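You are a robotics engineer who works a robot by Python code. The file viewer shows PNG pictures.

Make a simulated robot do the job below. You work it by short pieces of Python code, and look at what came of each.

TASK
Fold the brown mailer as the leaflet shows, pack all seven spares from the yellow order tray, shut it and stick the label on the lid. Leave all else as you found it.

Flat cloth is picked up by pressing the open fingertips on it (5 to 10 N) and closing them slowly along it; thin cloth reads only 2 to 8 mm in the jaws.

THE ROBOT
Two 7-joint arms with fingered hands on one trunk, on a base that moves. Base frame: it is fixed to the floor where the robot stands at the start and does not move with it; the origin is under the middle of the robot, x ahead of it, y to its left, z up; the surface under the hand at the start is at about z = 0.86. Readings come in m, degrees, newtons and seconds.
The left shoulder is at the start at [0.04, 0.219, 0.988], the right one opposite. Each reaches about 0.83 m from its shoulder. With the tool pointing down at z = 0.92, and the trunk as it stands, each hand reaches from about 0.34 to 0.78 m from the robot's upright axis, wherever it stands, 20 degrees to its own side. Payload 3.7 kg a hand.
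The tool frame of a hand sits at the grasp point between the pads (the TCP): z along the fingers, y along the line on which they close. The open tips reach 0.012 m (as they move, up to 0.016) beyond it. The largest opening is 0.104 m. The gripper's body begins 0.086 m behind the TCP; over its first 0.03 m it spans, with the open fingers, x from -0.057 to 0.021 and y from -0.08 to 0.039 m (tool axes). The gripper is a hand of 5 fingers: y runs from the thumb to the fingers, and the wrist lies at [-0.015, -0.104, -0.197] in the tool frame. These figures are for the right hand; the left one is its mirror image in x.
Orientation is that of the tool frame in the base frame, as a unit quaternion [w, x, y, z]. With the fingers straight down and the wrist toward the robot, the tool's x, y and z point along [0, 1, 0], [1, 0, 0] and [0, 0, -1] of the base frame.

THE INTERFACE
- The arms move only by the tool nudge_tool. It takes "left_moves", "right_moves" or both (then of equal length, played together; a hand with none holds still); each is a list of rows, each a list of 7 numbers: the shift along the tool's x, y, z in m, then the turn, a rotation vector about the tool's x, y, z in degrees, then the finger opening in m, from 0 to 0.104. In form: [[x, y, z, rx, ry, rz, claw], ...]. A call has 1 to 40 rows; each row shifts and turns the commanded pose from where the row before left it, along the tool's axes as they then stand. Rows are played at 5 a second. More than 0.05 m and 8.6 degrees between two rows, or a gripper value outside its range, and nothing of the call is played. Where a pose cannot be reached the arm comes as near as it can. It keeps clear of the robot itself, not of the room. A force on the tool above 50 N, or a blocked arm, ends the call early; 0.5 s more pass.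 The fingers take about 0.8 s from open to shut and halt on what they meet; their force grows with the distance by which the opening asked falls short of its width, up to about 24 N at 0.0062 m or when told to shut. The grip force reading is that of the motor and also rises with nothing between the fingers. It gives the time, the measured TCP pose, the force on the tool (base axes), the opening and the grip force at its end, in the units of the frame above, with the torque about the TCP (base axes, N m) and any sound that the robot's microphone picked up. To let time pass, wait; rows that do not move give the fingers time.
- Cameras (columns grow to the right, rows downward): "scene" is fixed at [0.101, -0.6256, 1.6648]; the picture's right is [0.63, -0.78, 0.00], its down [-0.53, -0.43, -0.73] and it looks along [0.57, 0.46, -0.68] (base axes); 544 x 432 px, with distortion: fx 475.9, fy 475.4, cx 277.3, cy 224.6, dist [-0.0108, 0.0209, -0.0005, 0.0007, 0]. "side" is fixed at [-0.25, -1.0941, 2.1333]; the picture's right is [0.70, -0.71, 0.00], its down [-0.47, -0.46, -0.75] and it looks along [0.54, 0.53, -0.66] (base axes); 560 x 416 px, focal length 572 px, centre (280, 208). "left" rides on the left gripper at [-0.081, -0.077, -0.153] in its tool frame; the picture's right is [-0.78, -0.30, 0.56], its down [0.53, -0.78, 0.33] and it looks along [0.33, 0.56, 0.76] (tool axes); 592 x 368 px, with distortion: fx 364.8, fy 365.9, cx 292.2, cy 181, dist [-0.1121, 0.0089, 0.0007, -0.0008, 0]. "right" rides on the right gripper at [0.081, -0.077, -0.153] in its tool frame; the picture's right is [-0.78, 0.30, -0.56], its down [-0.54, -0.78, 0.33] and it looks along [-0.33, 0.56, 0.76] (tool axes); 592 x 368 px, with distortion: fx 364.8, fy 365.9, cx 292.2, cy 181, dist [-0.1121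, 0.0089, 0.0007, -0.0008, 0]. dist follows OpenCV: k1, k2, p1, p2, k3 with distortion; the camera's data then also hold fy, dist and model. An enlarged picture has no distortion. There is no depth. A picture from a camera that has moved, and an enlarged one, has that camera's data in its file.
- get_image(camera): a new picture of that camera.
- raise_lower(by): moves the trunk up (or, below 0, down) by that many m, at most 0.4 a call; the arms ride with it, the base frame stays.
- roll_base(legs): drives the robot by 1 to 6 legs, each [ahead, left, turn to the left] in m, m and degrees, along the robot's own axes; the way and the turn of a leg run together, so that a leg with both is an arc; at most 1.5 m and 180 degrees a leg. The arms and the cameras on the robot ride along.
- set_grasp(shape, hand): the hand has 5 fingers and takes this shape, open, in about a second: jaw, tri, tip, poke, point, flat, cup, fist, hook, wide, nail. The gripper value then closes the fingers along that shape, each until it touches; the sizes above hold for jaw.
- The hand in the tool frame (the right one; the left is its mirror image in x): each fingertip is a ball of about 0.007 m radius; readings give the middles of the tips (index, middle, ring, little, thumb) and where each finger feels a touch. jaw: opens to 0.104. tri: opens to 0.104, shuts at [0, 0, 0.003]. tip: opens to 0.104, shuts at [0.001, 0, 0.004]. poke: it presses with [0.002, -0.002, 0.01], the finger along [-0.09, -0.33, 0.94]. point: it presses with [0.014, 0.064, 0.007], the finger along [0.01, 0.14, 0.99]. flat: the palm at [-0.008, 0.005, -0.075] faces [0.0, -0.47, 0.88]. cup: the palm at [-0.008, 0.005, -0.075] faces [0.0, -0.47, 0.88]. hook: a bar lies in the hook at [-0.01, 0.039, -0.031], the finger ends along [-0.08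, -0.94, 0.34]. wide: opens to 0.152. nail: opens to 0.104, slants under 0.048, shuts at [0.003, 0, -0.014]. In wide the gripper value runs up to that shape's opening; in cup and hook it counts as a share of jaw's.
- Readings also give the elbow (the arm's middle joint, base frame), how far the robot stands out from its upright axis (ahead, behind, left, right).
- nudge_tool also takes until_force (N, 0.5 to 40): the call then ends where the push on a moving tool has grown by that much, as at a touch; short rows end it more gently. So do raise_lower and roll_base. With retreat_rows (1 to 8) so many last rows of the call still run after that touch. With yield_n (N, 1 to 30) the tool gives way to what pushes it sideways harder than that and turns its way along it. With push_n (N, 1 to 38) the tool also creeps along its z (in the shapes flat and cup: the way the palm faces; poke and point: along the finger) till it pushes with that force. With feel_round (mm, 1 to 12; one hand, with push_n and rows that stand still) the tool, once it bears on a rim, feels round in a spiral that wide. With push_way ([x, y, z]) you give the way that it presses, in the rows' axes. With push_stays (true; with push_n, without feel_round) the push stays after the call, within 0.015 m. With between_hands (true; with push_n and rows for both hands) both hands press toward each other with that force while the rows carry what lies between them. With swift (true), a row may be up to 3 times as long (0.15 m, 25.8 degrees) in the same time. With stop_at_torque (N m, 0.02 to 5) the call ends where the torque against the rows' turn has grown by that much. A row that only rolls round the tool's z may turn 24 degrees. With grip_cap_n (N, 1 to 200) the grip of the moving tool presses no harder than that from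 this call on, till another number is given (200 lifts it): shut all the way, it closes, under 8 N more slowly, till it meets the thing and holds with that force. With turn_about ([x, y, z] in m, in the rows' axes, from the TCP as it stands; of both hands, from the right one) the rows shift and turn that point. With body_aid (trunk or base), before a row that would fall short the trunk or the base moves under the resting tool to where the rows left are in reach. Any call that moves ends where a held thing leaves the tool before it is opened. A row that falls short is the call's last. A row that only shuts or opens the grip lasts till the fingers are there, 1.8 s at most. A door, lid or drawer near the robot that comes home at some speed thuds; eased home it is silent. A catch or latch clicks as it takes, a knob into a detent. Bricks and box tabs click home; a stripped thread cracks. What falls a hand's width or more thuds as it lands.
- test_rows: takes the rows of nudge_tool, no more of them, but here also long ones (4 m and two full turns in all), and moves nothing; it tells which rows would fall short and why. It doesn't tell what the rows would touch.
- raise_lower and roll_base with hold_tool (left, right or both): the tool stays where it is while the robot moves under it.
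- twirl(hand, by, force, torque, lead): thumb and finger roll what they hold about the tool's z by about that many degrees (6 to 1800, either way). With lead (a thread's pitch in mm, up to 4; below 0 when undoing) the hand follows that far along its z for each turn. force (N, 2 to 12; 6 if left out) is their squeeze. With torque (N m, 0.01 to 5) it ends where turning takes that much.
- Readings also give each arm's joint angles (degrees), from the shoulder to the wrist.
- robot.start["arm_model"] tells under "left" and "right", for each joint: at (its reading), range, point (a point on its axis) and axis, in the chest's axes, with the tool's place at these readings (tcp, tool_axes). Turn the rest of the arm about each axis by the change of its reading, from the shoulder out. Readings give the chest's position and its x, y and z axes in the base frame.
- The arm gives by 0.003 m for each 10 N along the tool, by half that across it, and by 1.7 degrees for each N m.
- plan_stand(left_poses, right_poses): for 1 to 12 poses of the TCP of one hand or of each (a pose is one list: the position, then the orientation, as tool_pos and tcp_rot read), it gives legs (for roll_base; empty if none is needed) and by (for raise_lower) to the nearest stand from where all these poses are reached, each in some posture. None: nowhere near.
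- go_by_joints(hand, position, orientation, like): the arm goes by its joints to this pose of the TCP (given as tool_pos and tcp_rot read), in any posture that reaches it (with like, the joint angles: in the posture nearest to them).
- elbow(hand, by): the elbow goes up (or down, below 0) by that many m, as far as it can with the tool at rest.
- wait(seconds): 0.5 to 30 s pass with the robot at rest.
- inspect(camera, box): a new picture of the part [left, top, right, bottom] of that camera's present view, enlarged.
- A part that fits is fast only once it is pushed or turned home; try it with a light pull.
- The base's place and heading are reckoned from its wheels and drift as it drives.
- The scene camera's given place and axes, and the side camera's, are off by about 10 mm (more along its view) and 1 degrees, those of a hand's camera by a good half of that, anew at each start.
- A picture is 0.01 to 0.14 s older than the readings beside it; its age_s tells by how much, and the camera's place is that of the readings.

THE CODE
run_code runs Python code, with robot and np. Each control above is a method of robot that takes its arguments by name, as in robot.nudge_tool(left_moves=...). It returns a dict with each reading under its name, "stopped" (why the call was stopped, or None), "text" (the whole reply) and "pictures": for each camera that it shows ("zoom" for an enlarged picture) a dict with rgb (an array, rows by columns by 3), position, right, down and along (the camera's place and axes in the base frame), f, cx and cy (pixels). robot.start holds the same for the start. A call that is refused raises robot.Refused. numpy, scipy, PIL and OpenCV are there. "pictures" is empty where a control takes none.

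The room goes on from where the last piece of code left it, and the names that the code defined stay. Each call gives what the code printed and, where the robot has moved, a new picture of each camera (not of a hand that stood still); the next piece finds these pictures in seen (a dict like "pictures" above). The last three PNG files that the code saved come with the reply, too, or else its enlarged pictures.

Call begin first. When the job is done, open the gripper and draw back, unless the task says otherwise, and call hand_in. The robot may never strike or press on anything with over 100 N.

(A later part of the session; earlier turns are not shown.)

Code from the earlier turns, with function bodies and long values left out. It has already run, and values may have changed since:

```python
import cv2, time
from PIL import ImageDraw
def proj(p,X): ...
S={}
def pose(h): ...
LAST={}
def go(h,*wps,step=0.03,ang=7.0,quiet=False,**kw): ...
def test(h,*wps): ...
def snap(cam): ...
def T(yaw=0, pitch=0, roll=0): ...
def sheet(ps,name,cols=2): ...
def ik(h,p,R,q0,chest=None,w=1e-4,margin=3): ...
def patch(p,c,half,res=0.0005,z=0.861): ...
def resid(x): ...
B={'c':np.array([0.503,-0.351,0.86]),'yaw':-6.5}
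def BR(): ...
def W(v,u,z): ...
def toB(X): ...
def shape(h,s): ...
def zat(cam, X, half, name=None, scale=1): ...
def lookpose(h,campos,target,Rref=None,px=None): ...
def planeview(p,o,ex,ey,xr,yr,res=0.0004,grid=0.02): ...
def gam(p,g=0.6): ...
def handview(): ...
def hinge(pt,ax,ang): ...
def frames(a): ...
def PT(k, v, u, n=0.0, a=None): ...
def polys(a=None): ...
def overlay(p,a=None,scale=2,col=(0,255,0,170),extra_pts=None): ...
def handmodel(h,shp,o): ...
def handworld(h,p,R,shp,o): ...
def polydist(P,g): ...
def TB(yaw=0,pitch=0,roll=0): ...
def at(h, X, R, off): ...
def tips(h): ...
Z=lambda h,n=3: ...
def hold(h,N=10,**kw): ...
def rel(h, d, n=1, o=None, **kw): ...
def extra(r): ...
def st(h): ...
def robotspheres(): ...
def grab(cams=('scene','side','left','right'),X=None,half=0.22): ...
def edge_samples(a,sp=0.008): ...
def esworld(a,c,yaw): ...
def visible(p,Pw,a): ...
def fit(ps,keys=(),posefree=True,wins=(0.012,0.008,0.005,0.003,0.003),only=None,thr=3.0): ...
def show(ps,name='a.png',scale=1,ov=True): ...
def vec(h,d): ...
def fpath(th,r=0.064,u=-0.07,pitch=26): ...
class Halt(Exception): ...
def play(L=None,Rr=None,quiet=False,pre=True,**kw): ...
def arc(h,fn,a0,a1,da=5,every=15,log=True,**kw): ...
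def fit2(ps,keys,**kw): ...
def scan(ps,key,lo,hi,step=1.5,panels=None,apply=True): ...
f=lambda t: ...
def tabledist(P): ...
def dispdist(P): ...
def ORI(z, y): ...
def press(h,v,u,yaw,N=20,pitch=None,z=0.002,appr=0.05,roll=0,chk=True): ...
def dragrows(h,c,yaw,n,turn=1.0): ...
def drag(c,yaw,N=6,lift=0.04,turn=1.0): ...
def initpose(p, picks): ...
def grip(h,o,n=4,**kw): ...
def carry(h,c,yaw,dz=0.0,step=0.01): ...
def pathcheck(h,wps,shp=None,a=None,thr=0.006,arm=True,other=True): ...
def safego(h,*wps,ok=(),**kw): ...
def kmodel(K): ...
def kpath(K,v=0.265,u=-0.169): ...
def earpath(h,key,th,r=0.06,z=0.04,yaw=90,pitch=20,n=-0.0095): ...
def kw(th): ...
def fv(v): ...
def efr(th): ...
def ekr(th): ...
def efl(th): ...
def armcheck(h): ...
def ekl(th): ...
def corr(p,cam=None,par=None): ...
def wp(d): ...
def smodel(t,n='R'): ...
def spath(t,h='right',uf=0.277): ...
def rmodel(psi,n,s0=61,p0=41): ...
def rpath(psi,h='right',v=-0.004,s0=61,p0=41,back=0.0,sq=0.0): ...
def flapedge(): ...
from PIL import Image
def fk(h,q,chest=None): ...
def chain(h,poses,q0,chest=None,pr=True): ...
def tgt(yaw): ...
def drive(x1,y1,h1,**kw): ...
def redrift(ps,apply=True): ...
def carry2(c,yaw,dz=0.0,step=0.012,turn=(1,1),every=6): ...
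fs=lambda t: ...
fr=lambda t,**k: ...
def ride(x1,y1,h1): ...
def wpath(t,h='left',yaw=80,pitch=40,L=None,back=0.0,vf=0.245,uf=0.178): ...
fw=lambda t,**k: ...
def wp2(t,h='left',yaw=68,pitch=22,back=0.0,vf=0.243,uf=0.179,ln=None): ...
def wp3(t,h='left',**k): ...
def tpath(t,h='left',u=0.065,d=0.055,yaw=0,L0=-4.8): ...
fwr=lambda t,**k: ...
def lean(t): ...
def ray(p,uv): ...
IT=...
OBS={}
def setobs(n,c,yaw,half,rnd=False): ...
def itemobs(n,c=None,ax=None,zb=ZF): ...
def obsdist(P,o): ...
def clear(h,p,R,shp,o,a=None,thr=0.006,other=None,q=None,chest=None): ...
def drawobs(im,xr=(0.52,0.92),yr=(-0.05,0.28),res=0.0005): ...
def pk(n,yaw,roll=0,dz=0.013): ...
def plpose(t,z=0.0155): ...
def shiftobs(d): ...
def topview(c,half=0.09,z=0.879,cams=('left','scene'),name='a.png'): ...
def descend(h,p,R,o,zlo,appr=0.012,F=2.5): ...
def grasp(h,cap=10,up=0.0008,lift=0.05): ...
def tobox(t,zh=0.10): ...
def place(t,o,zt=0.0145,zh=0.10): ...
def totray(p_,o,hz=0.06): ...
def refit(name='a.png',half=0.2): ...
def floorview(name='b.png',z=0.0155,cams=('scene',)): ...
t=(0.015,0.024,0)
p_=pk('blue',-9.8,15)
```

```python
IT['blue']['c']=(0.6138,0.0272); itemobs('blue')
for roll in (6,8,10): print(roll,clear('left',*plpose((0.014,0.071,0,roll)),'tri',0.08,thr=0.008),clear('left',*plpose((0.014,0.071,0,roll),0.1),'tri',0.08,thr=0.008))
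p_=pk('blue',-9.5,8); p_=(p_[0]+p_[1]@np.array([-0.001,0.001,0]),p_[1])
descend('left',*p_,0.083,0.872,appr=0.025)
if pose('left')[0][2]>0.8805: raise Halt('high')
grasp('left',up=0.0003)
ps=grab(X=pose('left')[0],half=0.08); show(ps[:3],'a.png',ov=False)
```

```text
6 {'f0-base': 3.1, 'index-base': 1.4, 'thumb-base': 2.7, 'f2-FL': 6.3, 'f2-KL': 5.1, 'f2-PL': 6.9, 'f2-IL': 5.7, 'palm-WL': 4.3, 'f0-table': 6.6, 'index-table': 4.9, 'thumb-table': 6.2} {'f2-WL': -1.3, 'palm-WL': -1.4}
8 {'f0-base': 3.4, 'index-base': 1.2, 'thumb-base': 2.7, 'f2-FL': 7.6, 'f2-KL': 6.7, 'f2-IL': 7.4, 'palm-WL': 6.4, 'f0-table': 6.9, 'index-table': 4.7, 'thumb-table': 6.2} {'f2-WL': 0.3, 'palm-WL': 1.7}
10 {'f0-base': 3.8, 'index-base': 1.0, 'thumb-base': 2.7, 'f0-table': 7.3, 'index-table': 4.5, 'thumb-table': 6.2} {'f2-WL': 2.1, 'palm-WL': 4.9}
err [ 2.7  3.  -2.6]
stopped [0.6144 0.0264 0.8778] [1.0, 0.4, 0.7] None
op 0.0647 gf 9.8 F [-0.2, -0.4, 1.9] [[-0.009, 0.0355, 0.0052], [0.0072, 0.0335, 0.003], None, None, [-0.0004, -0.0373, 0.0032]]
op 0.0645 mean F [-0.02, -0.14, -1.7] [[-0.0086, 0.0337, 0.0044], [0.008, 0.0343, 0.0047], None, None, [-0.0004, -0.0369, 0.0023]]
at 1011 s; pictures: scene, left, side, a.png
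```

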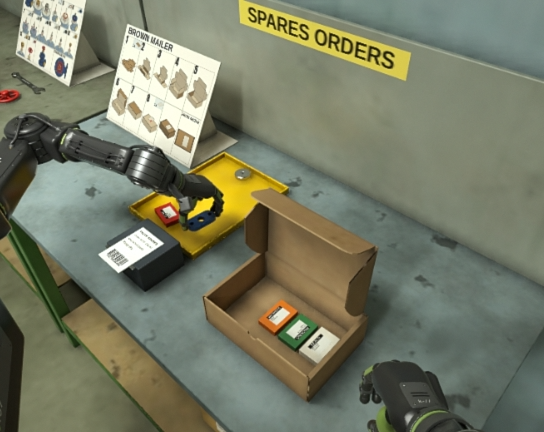

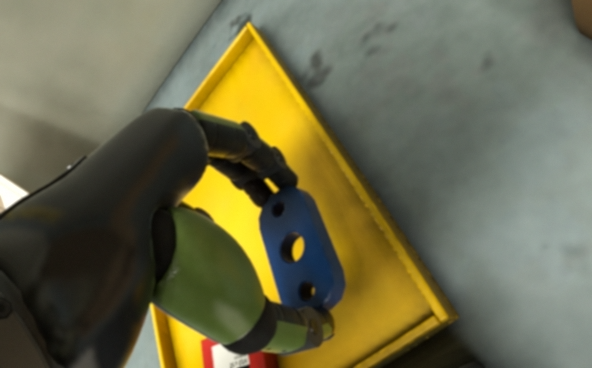

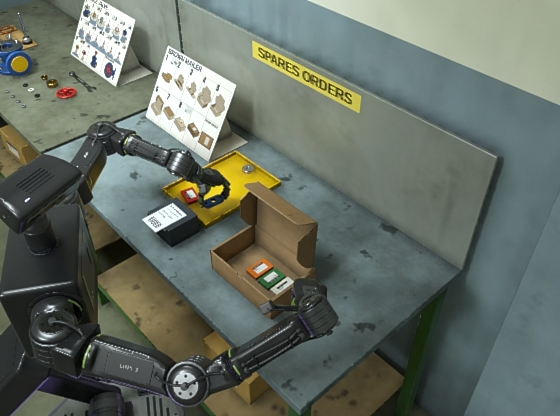

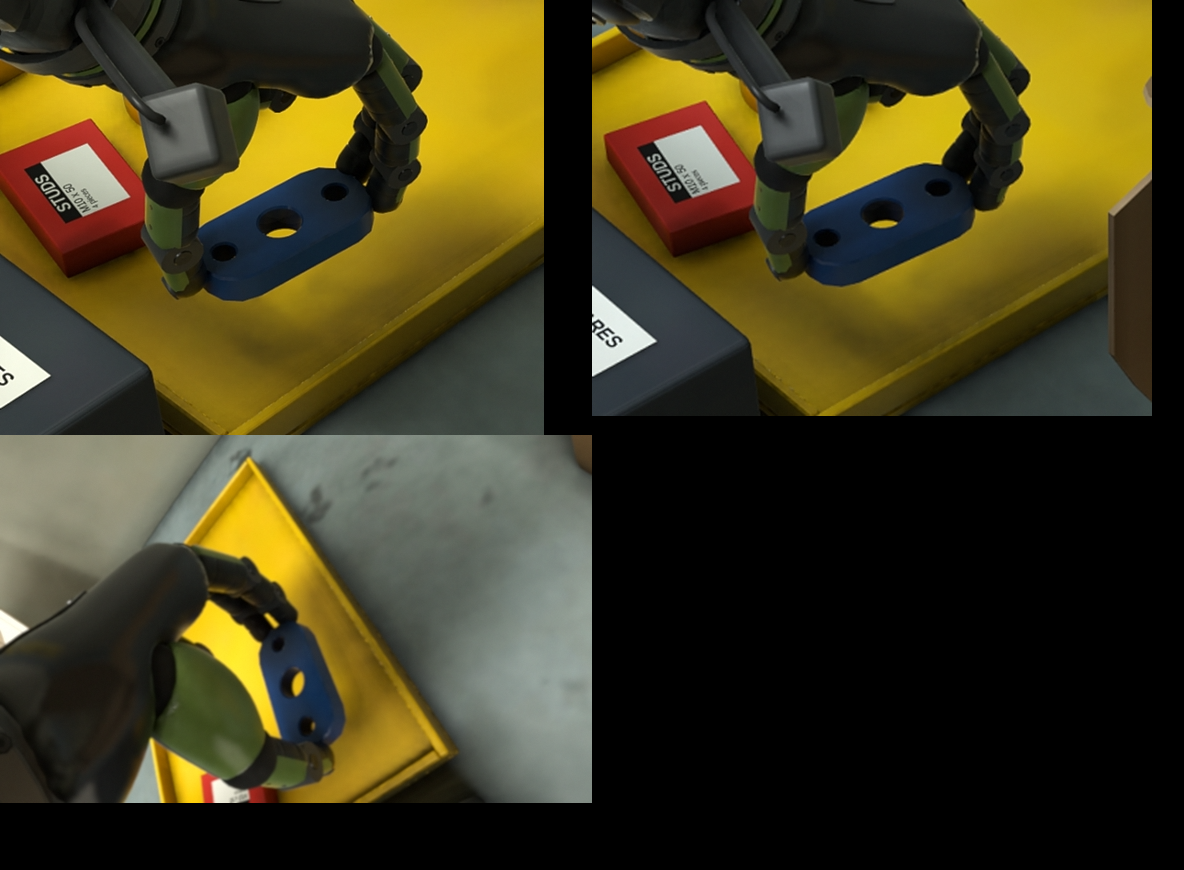

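```python
OBS.pop('blue')
t=(0.014,0.054,0,9); tobox(t)
if S['left_opening']<0.058: raise Halt('lost')
Rp=TB(0,0,9)
go('left',(W(0.014,0.056,0.042),Rp),(W(0.014,0.071,0.034),Rp),step=0.015,until_force=4)
place((0.014,0.072,0,9),0.079,zh=0.04)
go('left',(W(0.010,0.054,0.05),Rp),(W(0.010,0.054,0.10),Rp))
p_=pk('red',-106.7); 
p,R=pose('left')
wps=[(W(-0.05,0.06,0.115),R),(W(-0.05,0.15,0.12),TB(-20)),(np.array([0.53,0.0,1.0]),T(-60),0.084),(p_[0]+[0,0,0.10],p_[1],0.084),(p_[0]+[0,0,0.06],p_[1],0.084)]
chain('left',wps,S['left_joint angles'])
safego('left',*wps)
topview(IT['red']['c'],0.07,cams=('left','scene')); fit2(grab(('scene','side','right'),X=W(0,0,0.06)),['WL']); floorview(cams=('scene','right'))
```

```text
pathcheck left {}
  left p [ 0.5458 -0.2327  0.9592] F [ 0.1 -0.9 -1.7] M [-0.03 -0.01  0.  ] op 0.0655 gf 10.3 q [ 108.   20. -105.   92.   72.  -94.   96.]
  left p [ 0.5389 -0.2185  0.895 ] F [-0.9 -0.3 -2.4] M [ 0.01  0.01 -0.01] op 0.0645 gf 9.6 q [ 103.   22. -109.   97.   66.  -91.  102.]
touch [0.0128 0.0732 0.017 ] [-0.4, -0.2, 0.0]
  left idx [0.0597 0.0641 0.0112] th [-0.0338  0.0728  0.0144] F [-0.2 -0.  -0.2] op 0.079 
  left p [ 0.5378 -0.2317  0.9585] F [ 0.9  0.5 -0.7] M [ 0.03 -0.01 -0.02] op 0.079 gf 0.0 q [ 109.   20. -105.   94.   72.  -95.   97.]
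    l [ 112.   19. -102.  103.   76. -101.  106.] 0 elbow [0.47 0.04 1.21]
    l [ 113.   49. -100.  128.   70.  -86.   90.] 0 elbow [0.48 0.2  1.19]
    l [115.  84. -96. 124.  94. -68.  14.] 0 elbow [0.39 0.36 1.12]
    l [107.  84. -95.  80. 126. -93. -74.] 0 elbow [0.39 0.36 1.12]
    l [104.  85. -98.  81. 126. -87. -78.] 0 elbow [0.39 0.36 1.11]
pathcheck left {}
  left p [0.6093 0.1458 0.9416] F [0.  0.4 0.1] M [0.02 0.01 0.04] op 0.0827 gf 0.0 q [100.  85. -95.  82. 126. -87. -77.]
fit c [ 0.5246 -0.2864] yaw -3.2 {'WL': 92.5} med 0.84 n 1767
at 1032 s; pictures: scene, left, side, a.png, b.png
```

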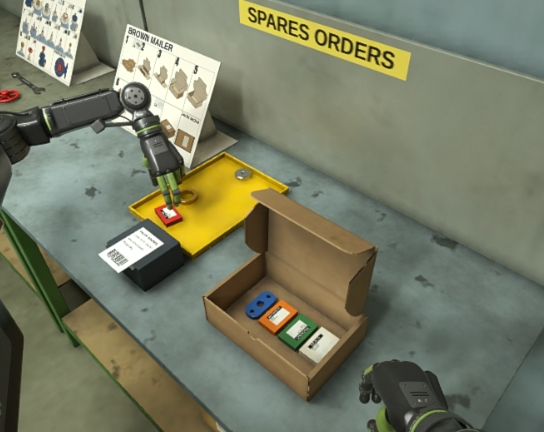

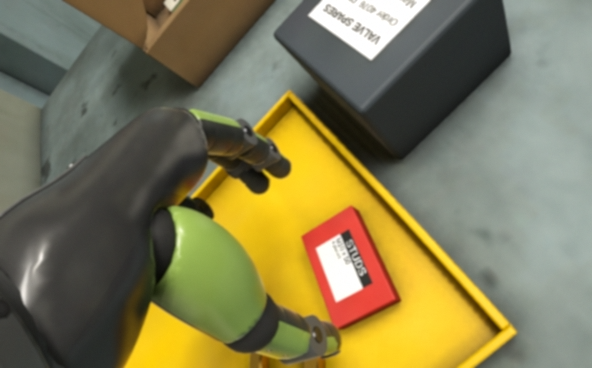

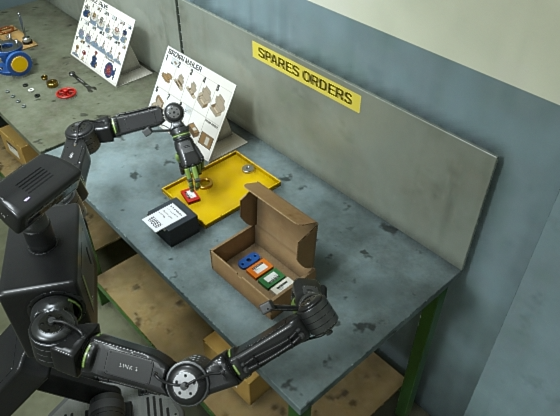

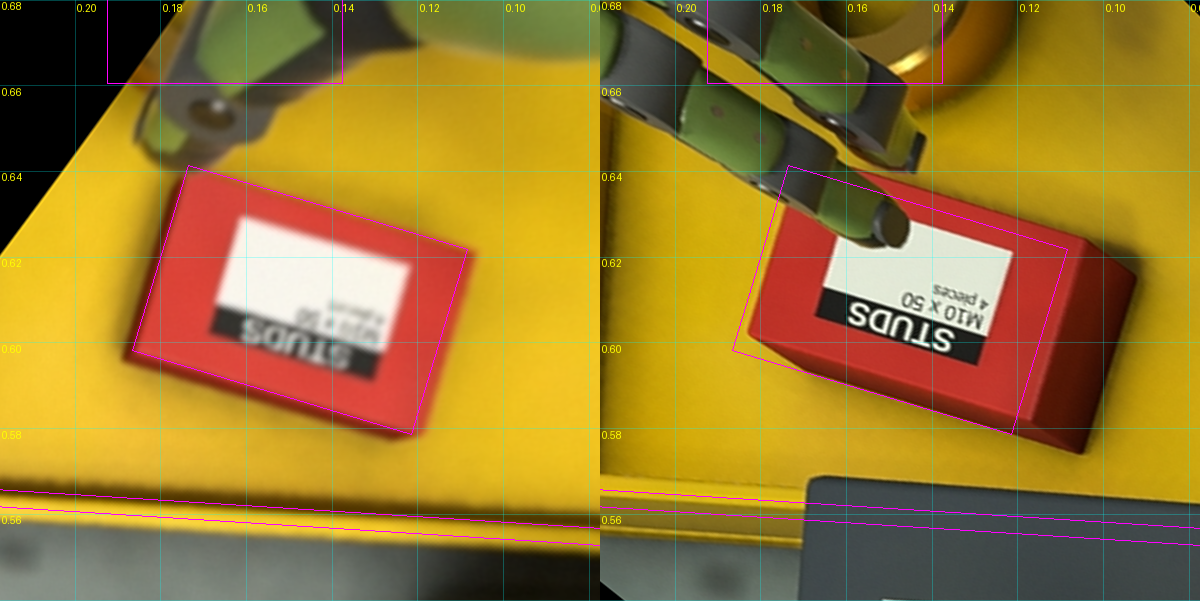

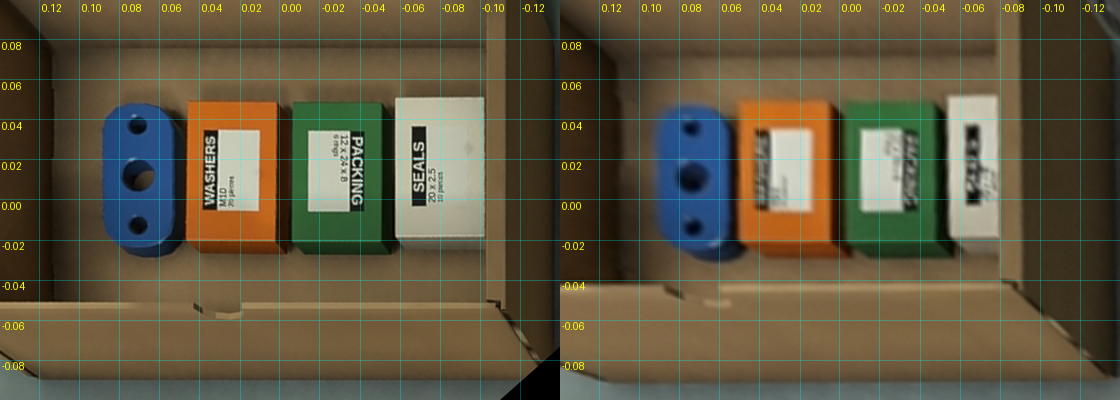

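```python
IT['red']['c']=tuple(np.array(IT['red']['c'])+[0,-0.001]); p_=pk('red',-106.7)
print(clear('left',*p_,'tri',0.084))
descend('left',*p_,0.084,0.872,appr=0.025)
if pose('left')[0][2]>0.8795: raise Halt('high')
grasp('left'); OBS.pop('red')
if not 0.058<S['left_opening']<0.072: raise Halt('grasp')
def tobox2(t,zh=0.10):
    p,R=pose('left'); Rp=TB(t[2],0,t[3] if len(t)>3 else 0)
    wps=[(np.array([p[0]-0.01,p[1],0.98]),R),(np.array([0.52,-0.02,0.995]),TB(max(t[2],-80))),(W(-0.06,0.15,0.125),Rp),(W(-0.06,t[1]+0.01,0.115),Rp),(W(t[0],t[1],zh),Rp)]
    safego('left',*wps)
t=(-0.047,-0.052,-90); tobox2(t)
ps=refit()
```

```text
{}
err [ 1.2  1.4 -0.2]
stopped [0.6075 0.1451 0.8765] [0.1, -0.4, 1.2] [None, [0.0126, 0.0494, 0.0127], None, None, None]
op 0.0647 gf 9.4 F [0.2, -0.2, 0.7] [[-0.0091, 0.0339, 0.0044], [0.0095, 0.034, 0.004], None, None, [0.0, -0.0362, 0.003]]
op 0.0653 mean F [0.04, 0.15, -1.18] [[-0.0093, 0.0329, 0.0043], [0.0085, 0.034, 0.0039], None, None, [-0.0012, -0.0355, 0.0029]]
pathcheck left {}
  left p [ 0.4715 -0.3346  0.9588] F [-0.2  1.  -1. ] M [-0.01  0.04  0.01] op 0.0648 gf 10.0 q [ 98.  25. -93.  86.  97. -54.   0.]
fit c [ 0.5253 -0.2861] yaw -3.2 {} med 0.83 n 1350
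at 1046 s; pictures: scene, left, side, a.png
```

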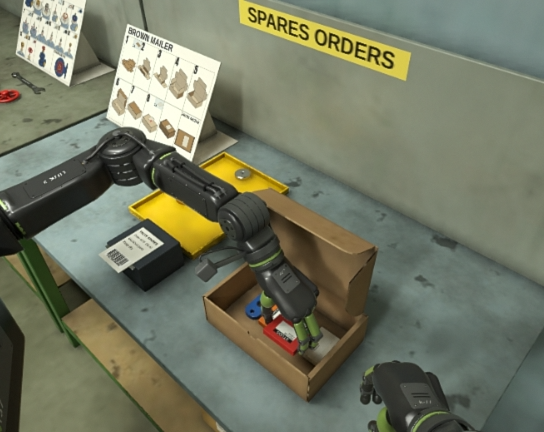

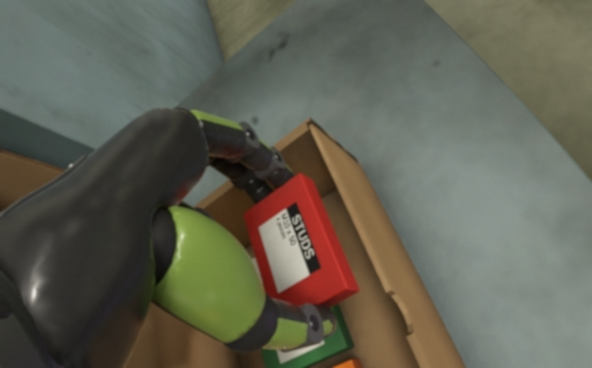

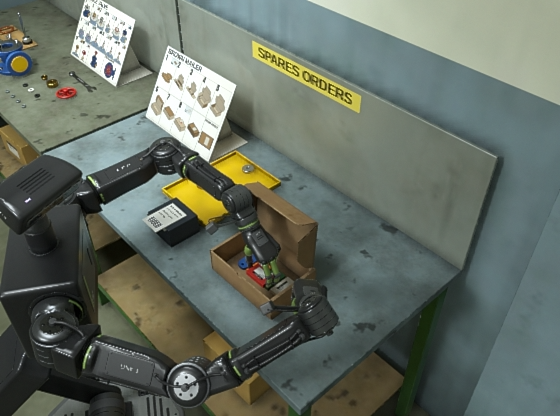

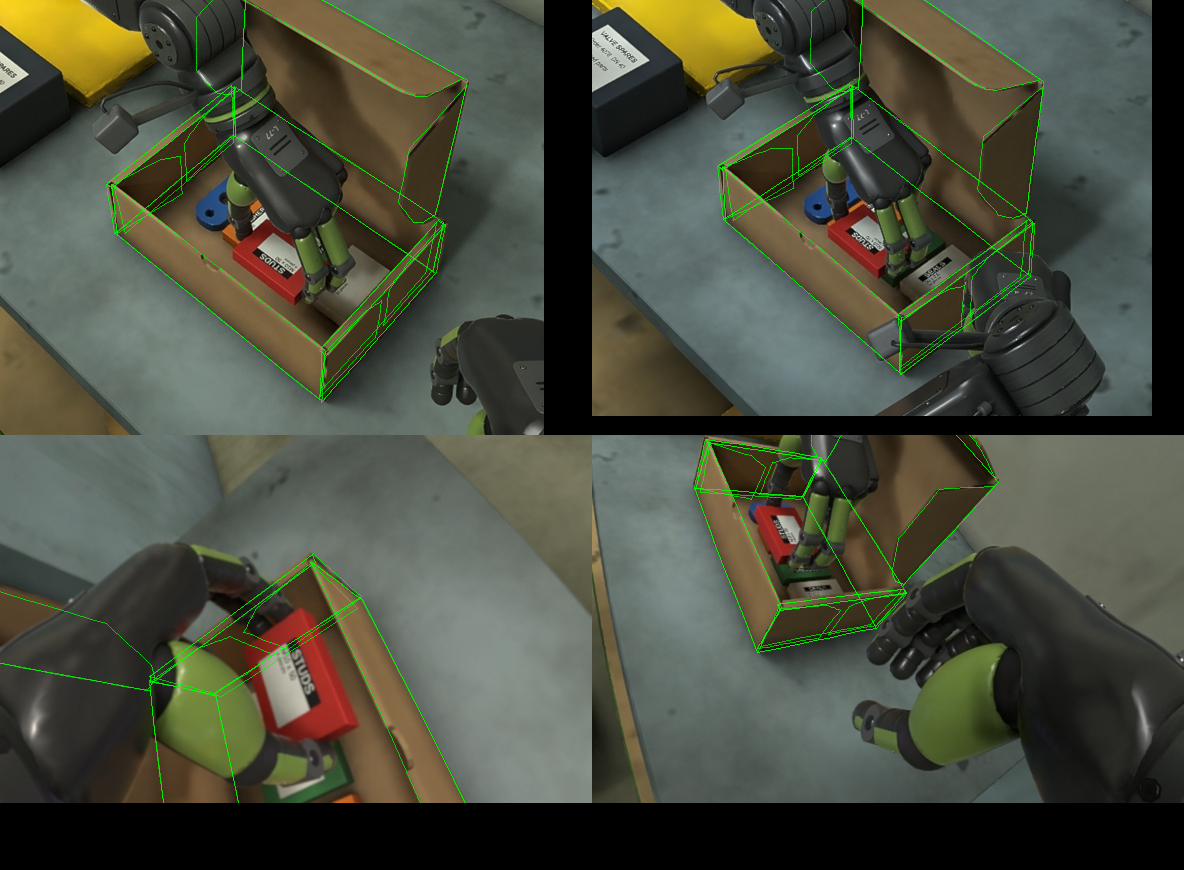

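```python
def place2(t,o,slide,zt=0.0145,zh=0.10):
    Rp=TB(t[2],0,t[3] if len(t)>3 else 0)
    go('left',(W(t[0],t[1],zt+0.022),Rp),step=0.02,quiet=True,until_force=4)
    if LAST['r']['stopped']: raise Halt('early touch')
    r=go('left',(W(t[0],t[1],zt-0.005),Rp),step=0.003,until_force=2.5,quiet=True)
    print('touch' if r['stopped'] else 'no touch',toB(pose('left')[0]).round(4),S['left_contact_force'])
    if toB(pose('left')[0])[2]>zt+0.006: raise Halt('high')
    rel('left',[0,0,0.001],1,quiet=True)
    if any(slide): rel('left',[slide[0],slide[1],0],4,until_force=5); print(toB(pose('left')[0]).round(4))
    grip('left',o,3)
    rel('left',[0,0,0.02],2,quiet=True); rel('left',[-0.008,0,zh-zt-0.02],3,quiet=True)
place2((-0.049,-0.052,-90),0.078,(0.012,0))
p_=pk('ring',-60); print(clear('left',*p_,'tri',0.07)); totray(p_,0.07)
topview(IT['ring']['c'],0.07,z=0.877,cams=('left','scene')); fit2(grab(('scene','side','right'),X=W(0,0,0.06)),['WL']); floorview(cams=('scene','right'))
```

```text
touch [-0.0484 -0.0544  0.0159] [-0.3, 0.3, 0.0]
  left p [ 0.4865 -0.3373  0.8764] F [-0.3  1.4 -1.3] M [ 0.02 -0.01  0.  ] op 0.0632 gf 10.3 q [ 90.  24. -95.  83.  92. -47.  -3.]
[-0.0359 -0.0532  0.0164]
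  left idx [-0.0443 -0.0991  0.0131] th [-0.0356 -0.0068  0.0138] F [-1.1  0.5 -0.1] op 0.0768 [None, [0.0089, 0.0689, -0.0388], None, None, None]
{}
pathcheck left {}
  left p [0.6913 0.1677 0.9357] F [ 0.3 -0.9  0.1] M [-0.01  0.    0.01] op 0.0691 gf 0.0 q [ 92.  87. -87.  80. 112. -65. -39.]
fit c [ 0.5253 -0.2868] yaw -3.1 {'WL': 92.0} med 0.76 n 1746
at 1062 s; pictures: scene, left, side, a.png, b.png
```

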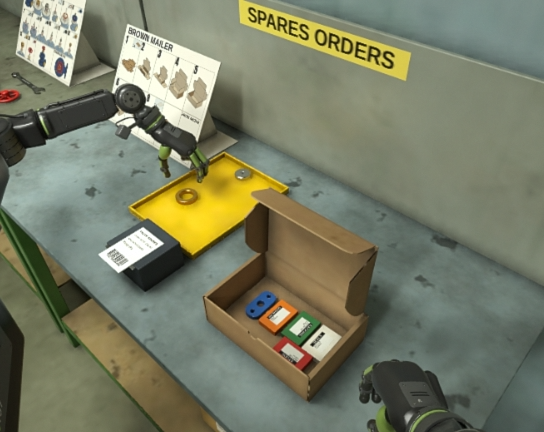

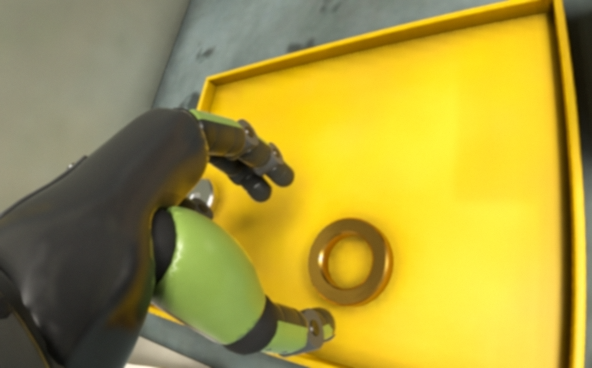

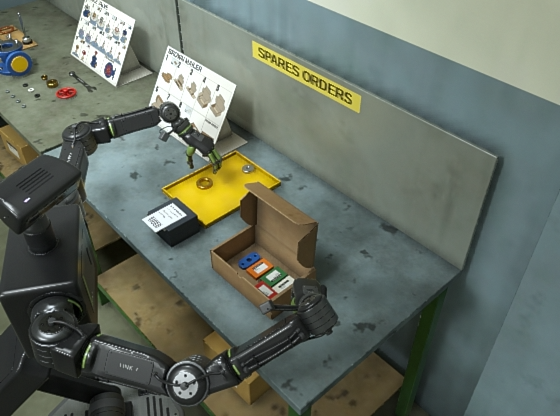

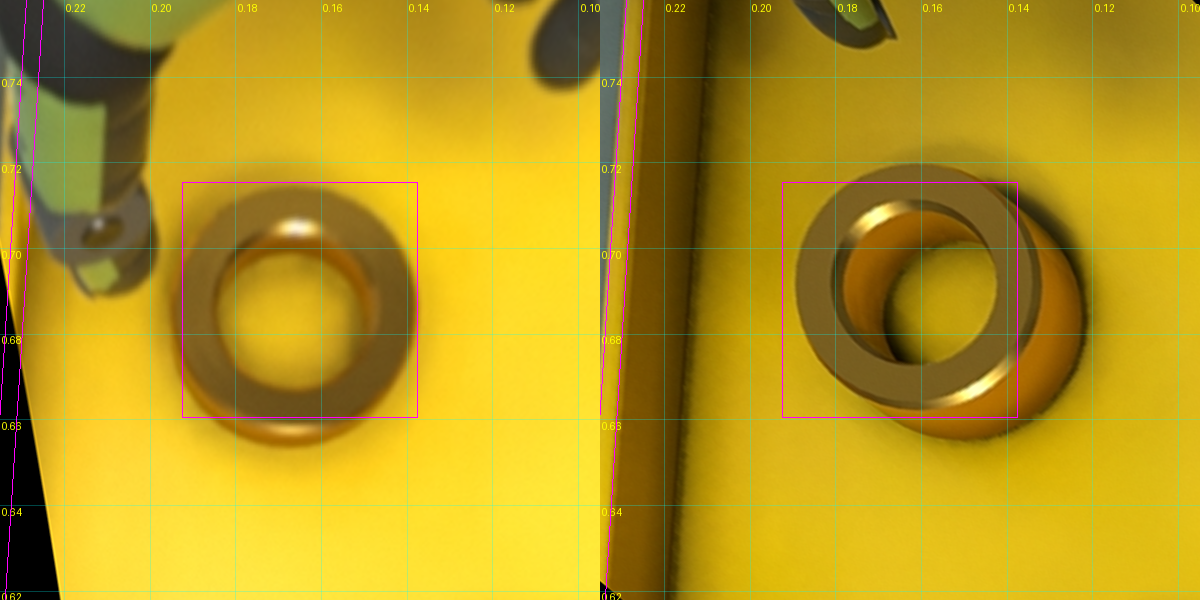

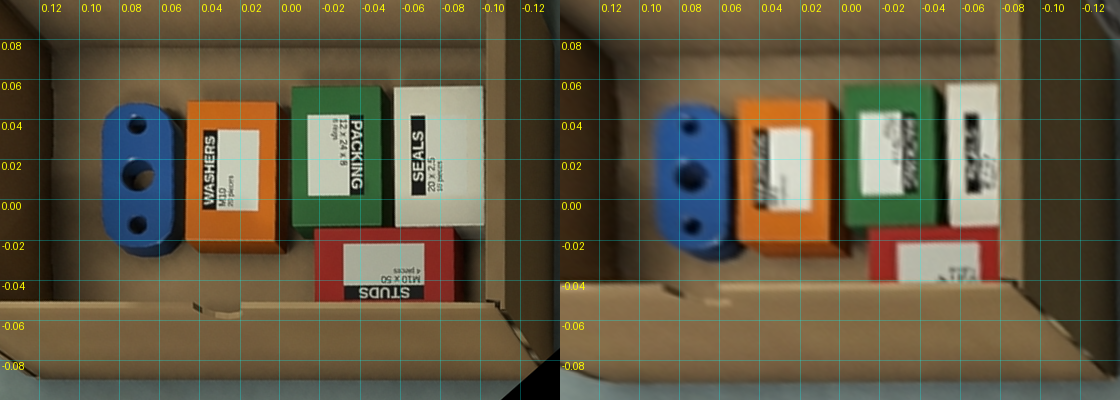

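```python
IT['ring']['c']=(0.6872,0.166); p_=pk('ring',-60)
descend('left',*p_,0.072,0.872,appr=0.025)
if pose('left')[0][2]>0.8795: raise Halt('high')
grasp('left',up=0.0004); OBS.pop('ring')
if not 0.044<S['left_opening']<0.06: raise Halt('grasp')
t=(-0.051,0.031,-80); print(clear('left',*plpose((-0.039,0.03,-80)),'tri',0.066,thr=0.01)); tobox2(t)
ps=refit()
pl=ps[2]; p,R=pose('left')
def inhand(p_cam,z=0.0,half=0.05,name='b.png'):
    p,R=pose('left'); xs=np.arange(-half,half,half/250); X,Y=np.meshgrid(xs,xs[::-1])
    P=np.stack([-X,Y,np.full_like(X,z)],-1)@R.T+p; uv=proj(p_cam,P).astype(np.float32)
    im=Image.fromarray(cv2.remap(np.ascontiguousarray(p_cam['rgb']),uv[...,0],uv[...,1],cv2.INTER_CUBIC)); d=ImageDraw.Draw(im,'RGBA')
    for k in np.arange(-half,half,0.01): c=(k+half)/half*250; d.line([(c,0),(c,500)],fill=(0,255,255,200 if abs(k)<1e-6 else 70)); d.line([(0,c),(500,c)],fill=(0,255,255,200 if abs(k)<1e-6 else 70))
    im.save(name)
inhand(pl,0.001)
```

```text
err [ 0.6 -4.2  1.5]
stopped [0.6862 0.1674 0.8768] [-0.2, -0.2, 1.6] [None, [0.0131, 0.0443, 0.0122], None, None, None]
op 0.0511 gf 9.9 F [-0.8, -0.3, 0.7] [[-0.0084, 0.0286, 0.0033], [0.0071, 0.0299, 0.0044], None, None, [-0.0007, -0.0281, 0.0033]]
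op 0.0509 mean F [-0.08, 0.07, -1.49] [[-0.0086, 0.0283, 0.0046], [0.0065, 0.0292, 0.0044], None, None, [0.0001, -0.0283, 0.0035]]
{'f0-base': 2.0, 'index-base': 2.0, 'thumb-base': 2.5, 'f0-table': 5.5, 'index-table': 5.5, 'thumb-table': 6.0}
pathcheck left {}
  left p [ 0.4753 -0.2543  0.9577] F [ 0.   0.4 -0.9] M [-0.02  0.    0.04] op 0.0511 gf 9.8 q [ 92.  39. -85. 105.  83. -60.  17.]
fit c [ 0.526  -0.2874] yaw -3.1 {} med 0.75 n 1613
at 1077 s; pictures: scene, left, side, a.png, b.png
```

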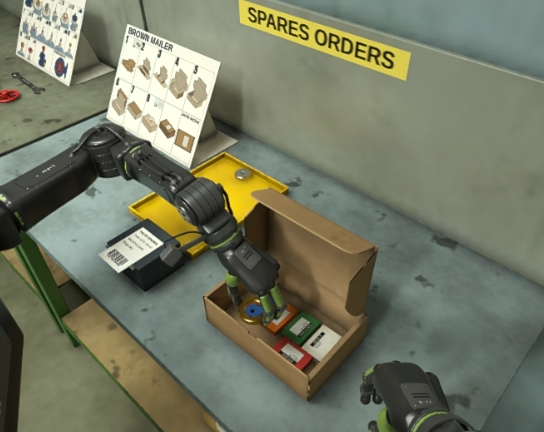

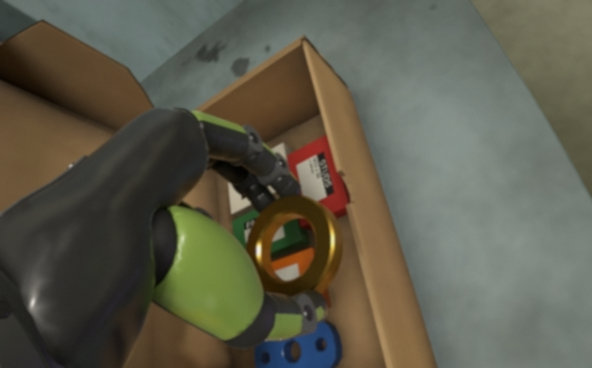

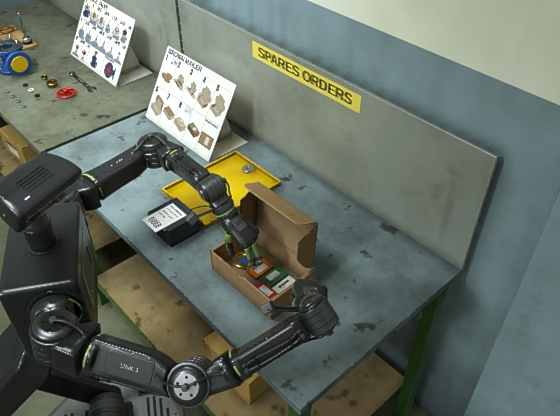

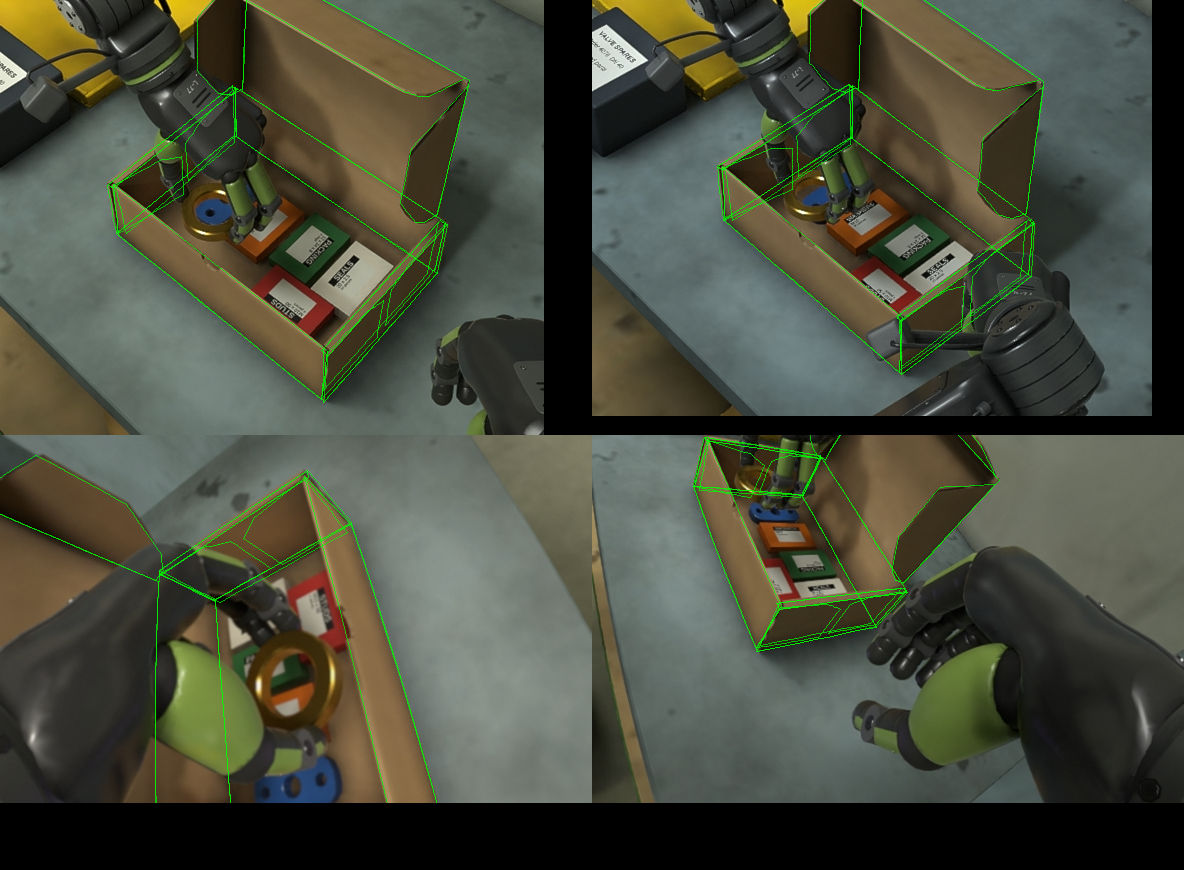

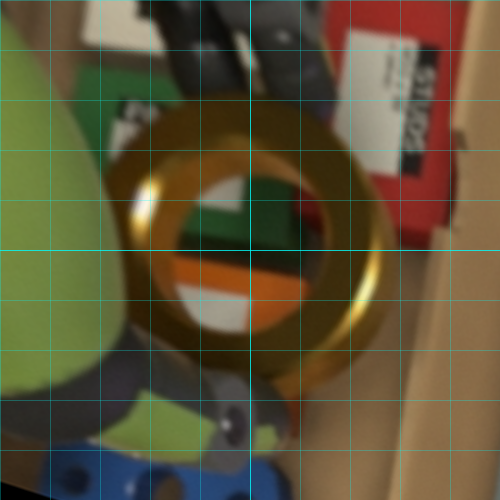

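```python
Rp=TB(-80)
go('left',(W(-0.050,0.031,0.045),Rp),step=0.015,until_force=4)
r=go('left',(W(-0.054,0.031,0.032),Rp),(W(-0.054,0.031,0.010),Rp),step=0.003,until_force=2.5)
print(toB(pose('left')[0]))
if toB(pose('left')[0])[2]>0.02: raise Halt('high')
rel('left',[0,0,0.001],1,quiet=True)
rel('left',[0.015,-0.003,0],5,until_force=5); rel('left',[0,-0.014,0],5,until_force=5); print(toB(pose('left')[0]))
grip('left',0.064,3)
rel('left',[0,0,0.02],2,quiet=True); rel('left',[-0.012,0,0.065],3,quiet=True)
for yw in (-40,-50,-60,-70):
    p_=pk('disc',yw); q,e=ik('left',*p_,[90,55,-85,60,90,-60,-20]); print(yw,q.round(),e,clear('left',*p_,'tri',0.054),clear('left',*p_,'tip',0.054))
p_=pk('disc',-45); totray(p_,0.056)
topview(IT['disc']['c'],0.06,z=0.875,cams=('left','scene')); fit2(grab(('scene','side','right'),X=W(0,0,0.06)),['WL']); floorview(cams=('scene','right'))
```

```text
left p [ 0.4757 -0.2529  0.9055] F [ 0.5  0.6 -0.8] M [ 0.01  0.03 -0.03] op 0.0513 gf 10.3 q [ 86.  40. -87. 105.  77. -56.  18.]
touch: stopped in row 10 (left h
  left p [ 0.4769 -0.2546  0.8828] F [-0.5 -0.1 -1.3] M [-0.01 -0.03  0.03] op 0.0511 gf 9.7 q [ 84.  39. -88. 104.  75. -54.  18.]
[-0.0508  0.0301  0.0228]
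Traceback (most recent call last):
  File "code155", line 5, in <module>
    if toB(pose('left')[0])[2]>0.02: raise Halt('high')
                                     ^^^^^^^^^^^^^^^^^^
Halt: high
at 1083 s; pictures: scene, left, side
```

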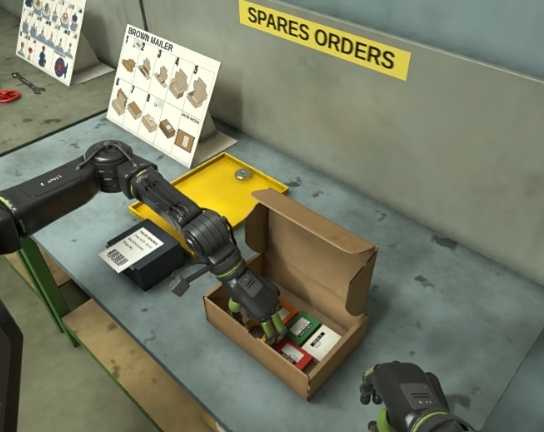

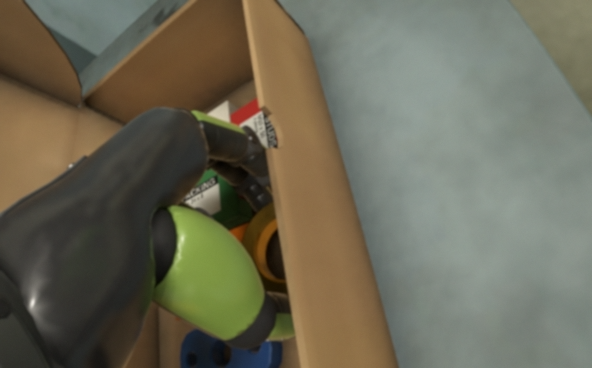

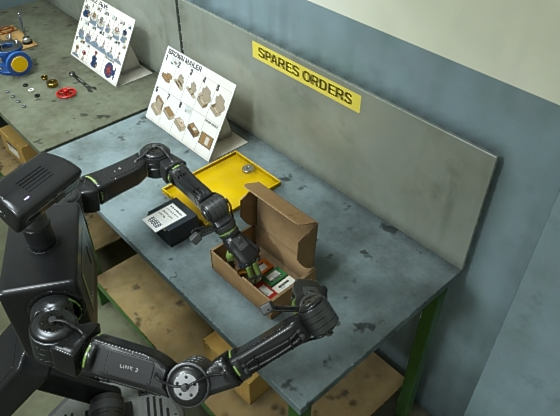

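```python
rel('left',[-0.003,0,0],2,until_force=3)
r=rel('left',[0,0,-0.012],5,until_force=2.5); print(toB(pose('left')[0]),r.get('left_touch'))
ps=grab(X=W(-0.03,0.03,0.02),half=0.07); show(ps,'a.png',ov=False)
```

```text
left p [ 0.4742 -0.254   0.8842] F [ 0.5 -0.1 -1.8] M [ 0.01 -0.02  0.02] op 0.0508 gf 9.9 q [ 84.  39. -88. 105.  74. -55.  18.]
touch: stopped in row 5 (left ha
  left p [ 0.4732 -0.2534  0.8761] F [ 0.7  0.  -0.5] M [-0.04 -0.02  0.03] op 0.0508 gf 9.6 q [ 83.  39. -88. 105.  73. -54.  19.]
[-0.0546  0.0311  0.0161] [[-0.0071, 0.0261, 0.0037], [0.007, 0.0287, 0.0042], None, None, [-0.0001, -0.0272, 0.0029]]
at 1085 s; pictures: scene, left, side, a.png
```

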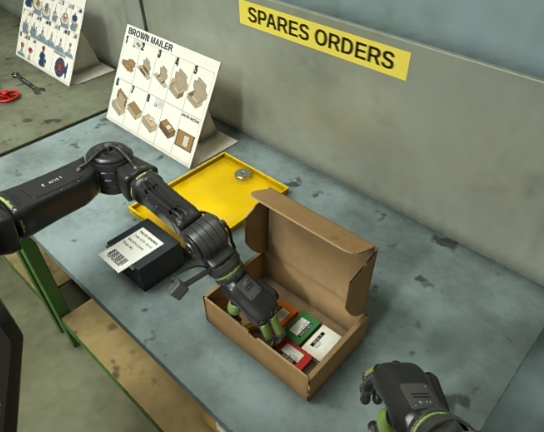

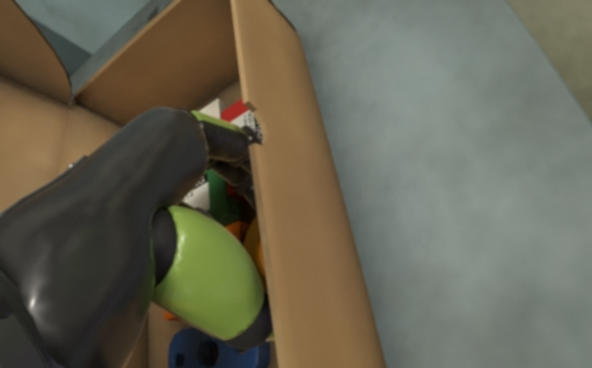

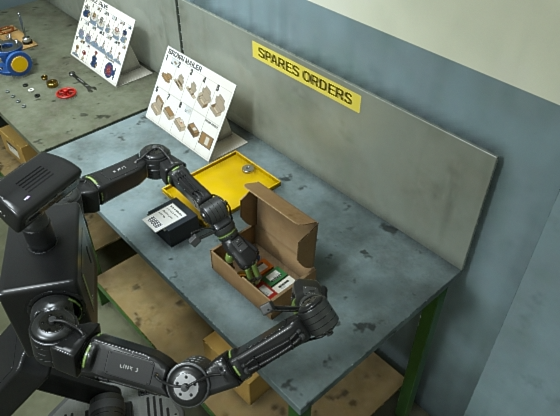

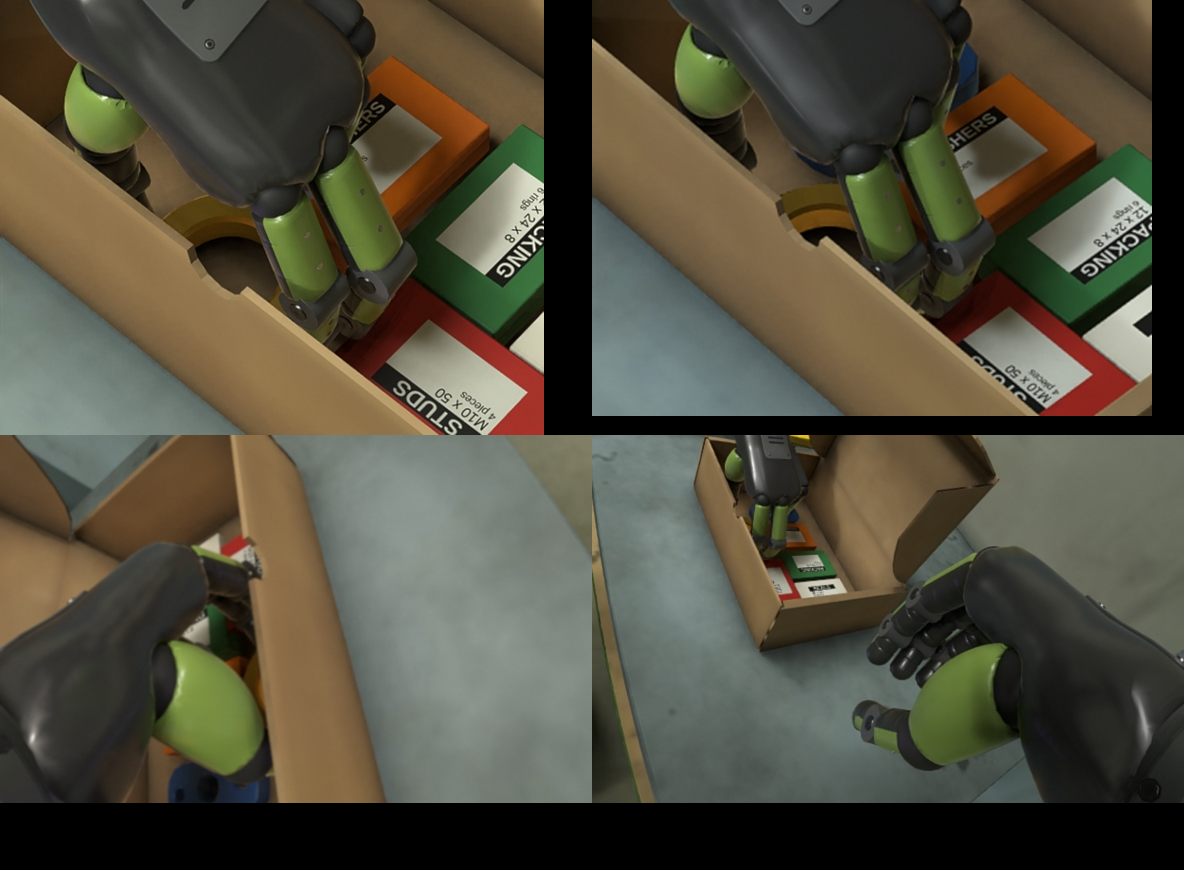

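```python
rel('left',[0,0,0.0007],1,quiet=True)
rel('left',[0.013,-0.003,0],5,until_force=5); rel('left',[0,-0.013,0],5,until_force=5); print(toB(pose('left')[0]))
grip('left',0.064,3)
rel('left',[0,0,0.02],2,quiet=True); rel('left',[-0.008,0,0.065],3,quiet=True)
for yw in (-40,-50,-60,-70):
    p_=pk('disc',yw); q,e=ik('left',*p_,[90,55,-85,60,90,-60,-20]); print(yw,q.round(),round(e,4),clear('left',*p_,'tri',0.054),clear('left',*p_,'tip',0.054))
p_=pk('disc',-35); totray(p_,0.056)
topview(IT['disc']['c'],0.06,z=0.875,cams=('left','scene')); fit2(grab(('scene','side','right'),X=W(0,0,0.06)),['WL']); floorview(cams=('scene','right'))
```

```text
left p [ 0.4861 -0.2577  0.8791] F [-0.2  0.6 -1.3] M [-0.04  0.    0.05] op 0.0508 gf 10.1 q [ 83.  39. -87. 102.  75. -54.  16.]
  left p [ 0.4848 -0.2708  0.8785] F [ 0.1  1.5 -0.2] M [-0.1  -0.06  0.  ] op 0.051 gf 10.5 q [ 83.  36. -87. 100.  75. -54.  16.]
[-0.042   0.0144  0.0185]
  left idx [-0.0439 -0.0255  0.0141] th [-0.048   0.0542  0.0164] F [-0.2  0.7  1.2] op 0.0664 [None, [0.0067, 0.0532, 0.0022], None, None, None]
-40 [ 83.  52. -76.  29. 102. -59. -37.] 0.0 {'f0-rimB': -7.2, 'index-rimB': 0.8} {'index-rimB': -1.8}
-50 [ 85.  43. -69.   8. 103. -67. -60.] 0.0036 {'f0-rimB': -5.0, 'index-rimB': 5.7, 'wrist-leaflet': 1.2} {'index-rimB': 2.7, 'wrist-leaflet': 1.2}
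-60 [ 85.  43. -69.   8. 106. -70. -70.] 0.0152 {'f0-rimB': -1.6, 'wrist-leaflet': -7.6} {'wrist-leaflet': -7.6}
-70 [ 85.  44. -70.   8. 109. -74. -79.] 0.0273 {'f0-rimB': 3.3, 'wrist-leaflet': -12.9} {'wrist-leaflet': -12.9}
pathcheck left {}
  left p [0.8477 0.1153 0.9375] F [ 0.1 -0.7  0.2] M [-0.02 -0.04  0.  ] op 0.0557 gf 0.1 q [ 87.  55. -74.  35.  93. -63. -26.]
fit c [ 0.5253 -0.2867] yaw -3.0 {'WL': 92.3} med 0.83 n 1727
at 1098 s; pictures: scene, left, side, a.png, b.png
```

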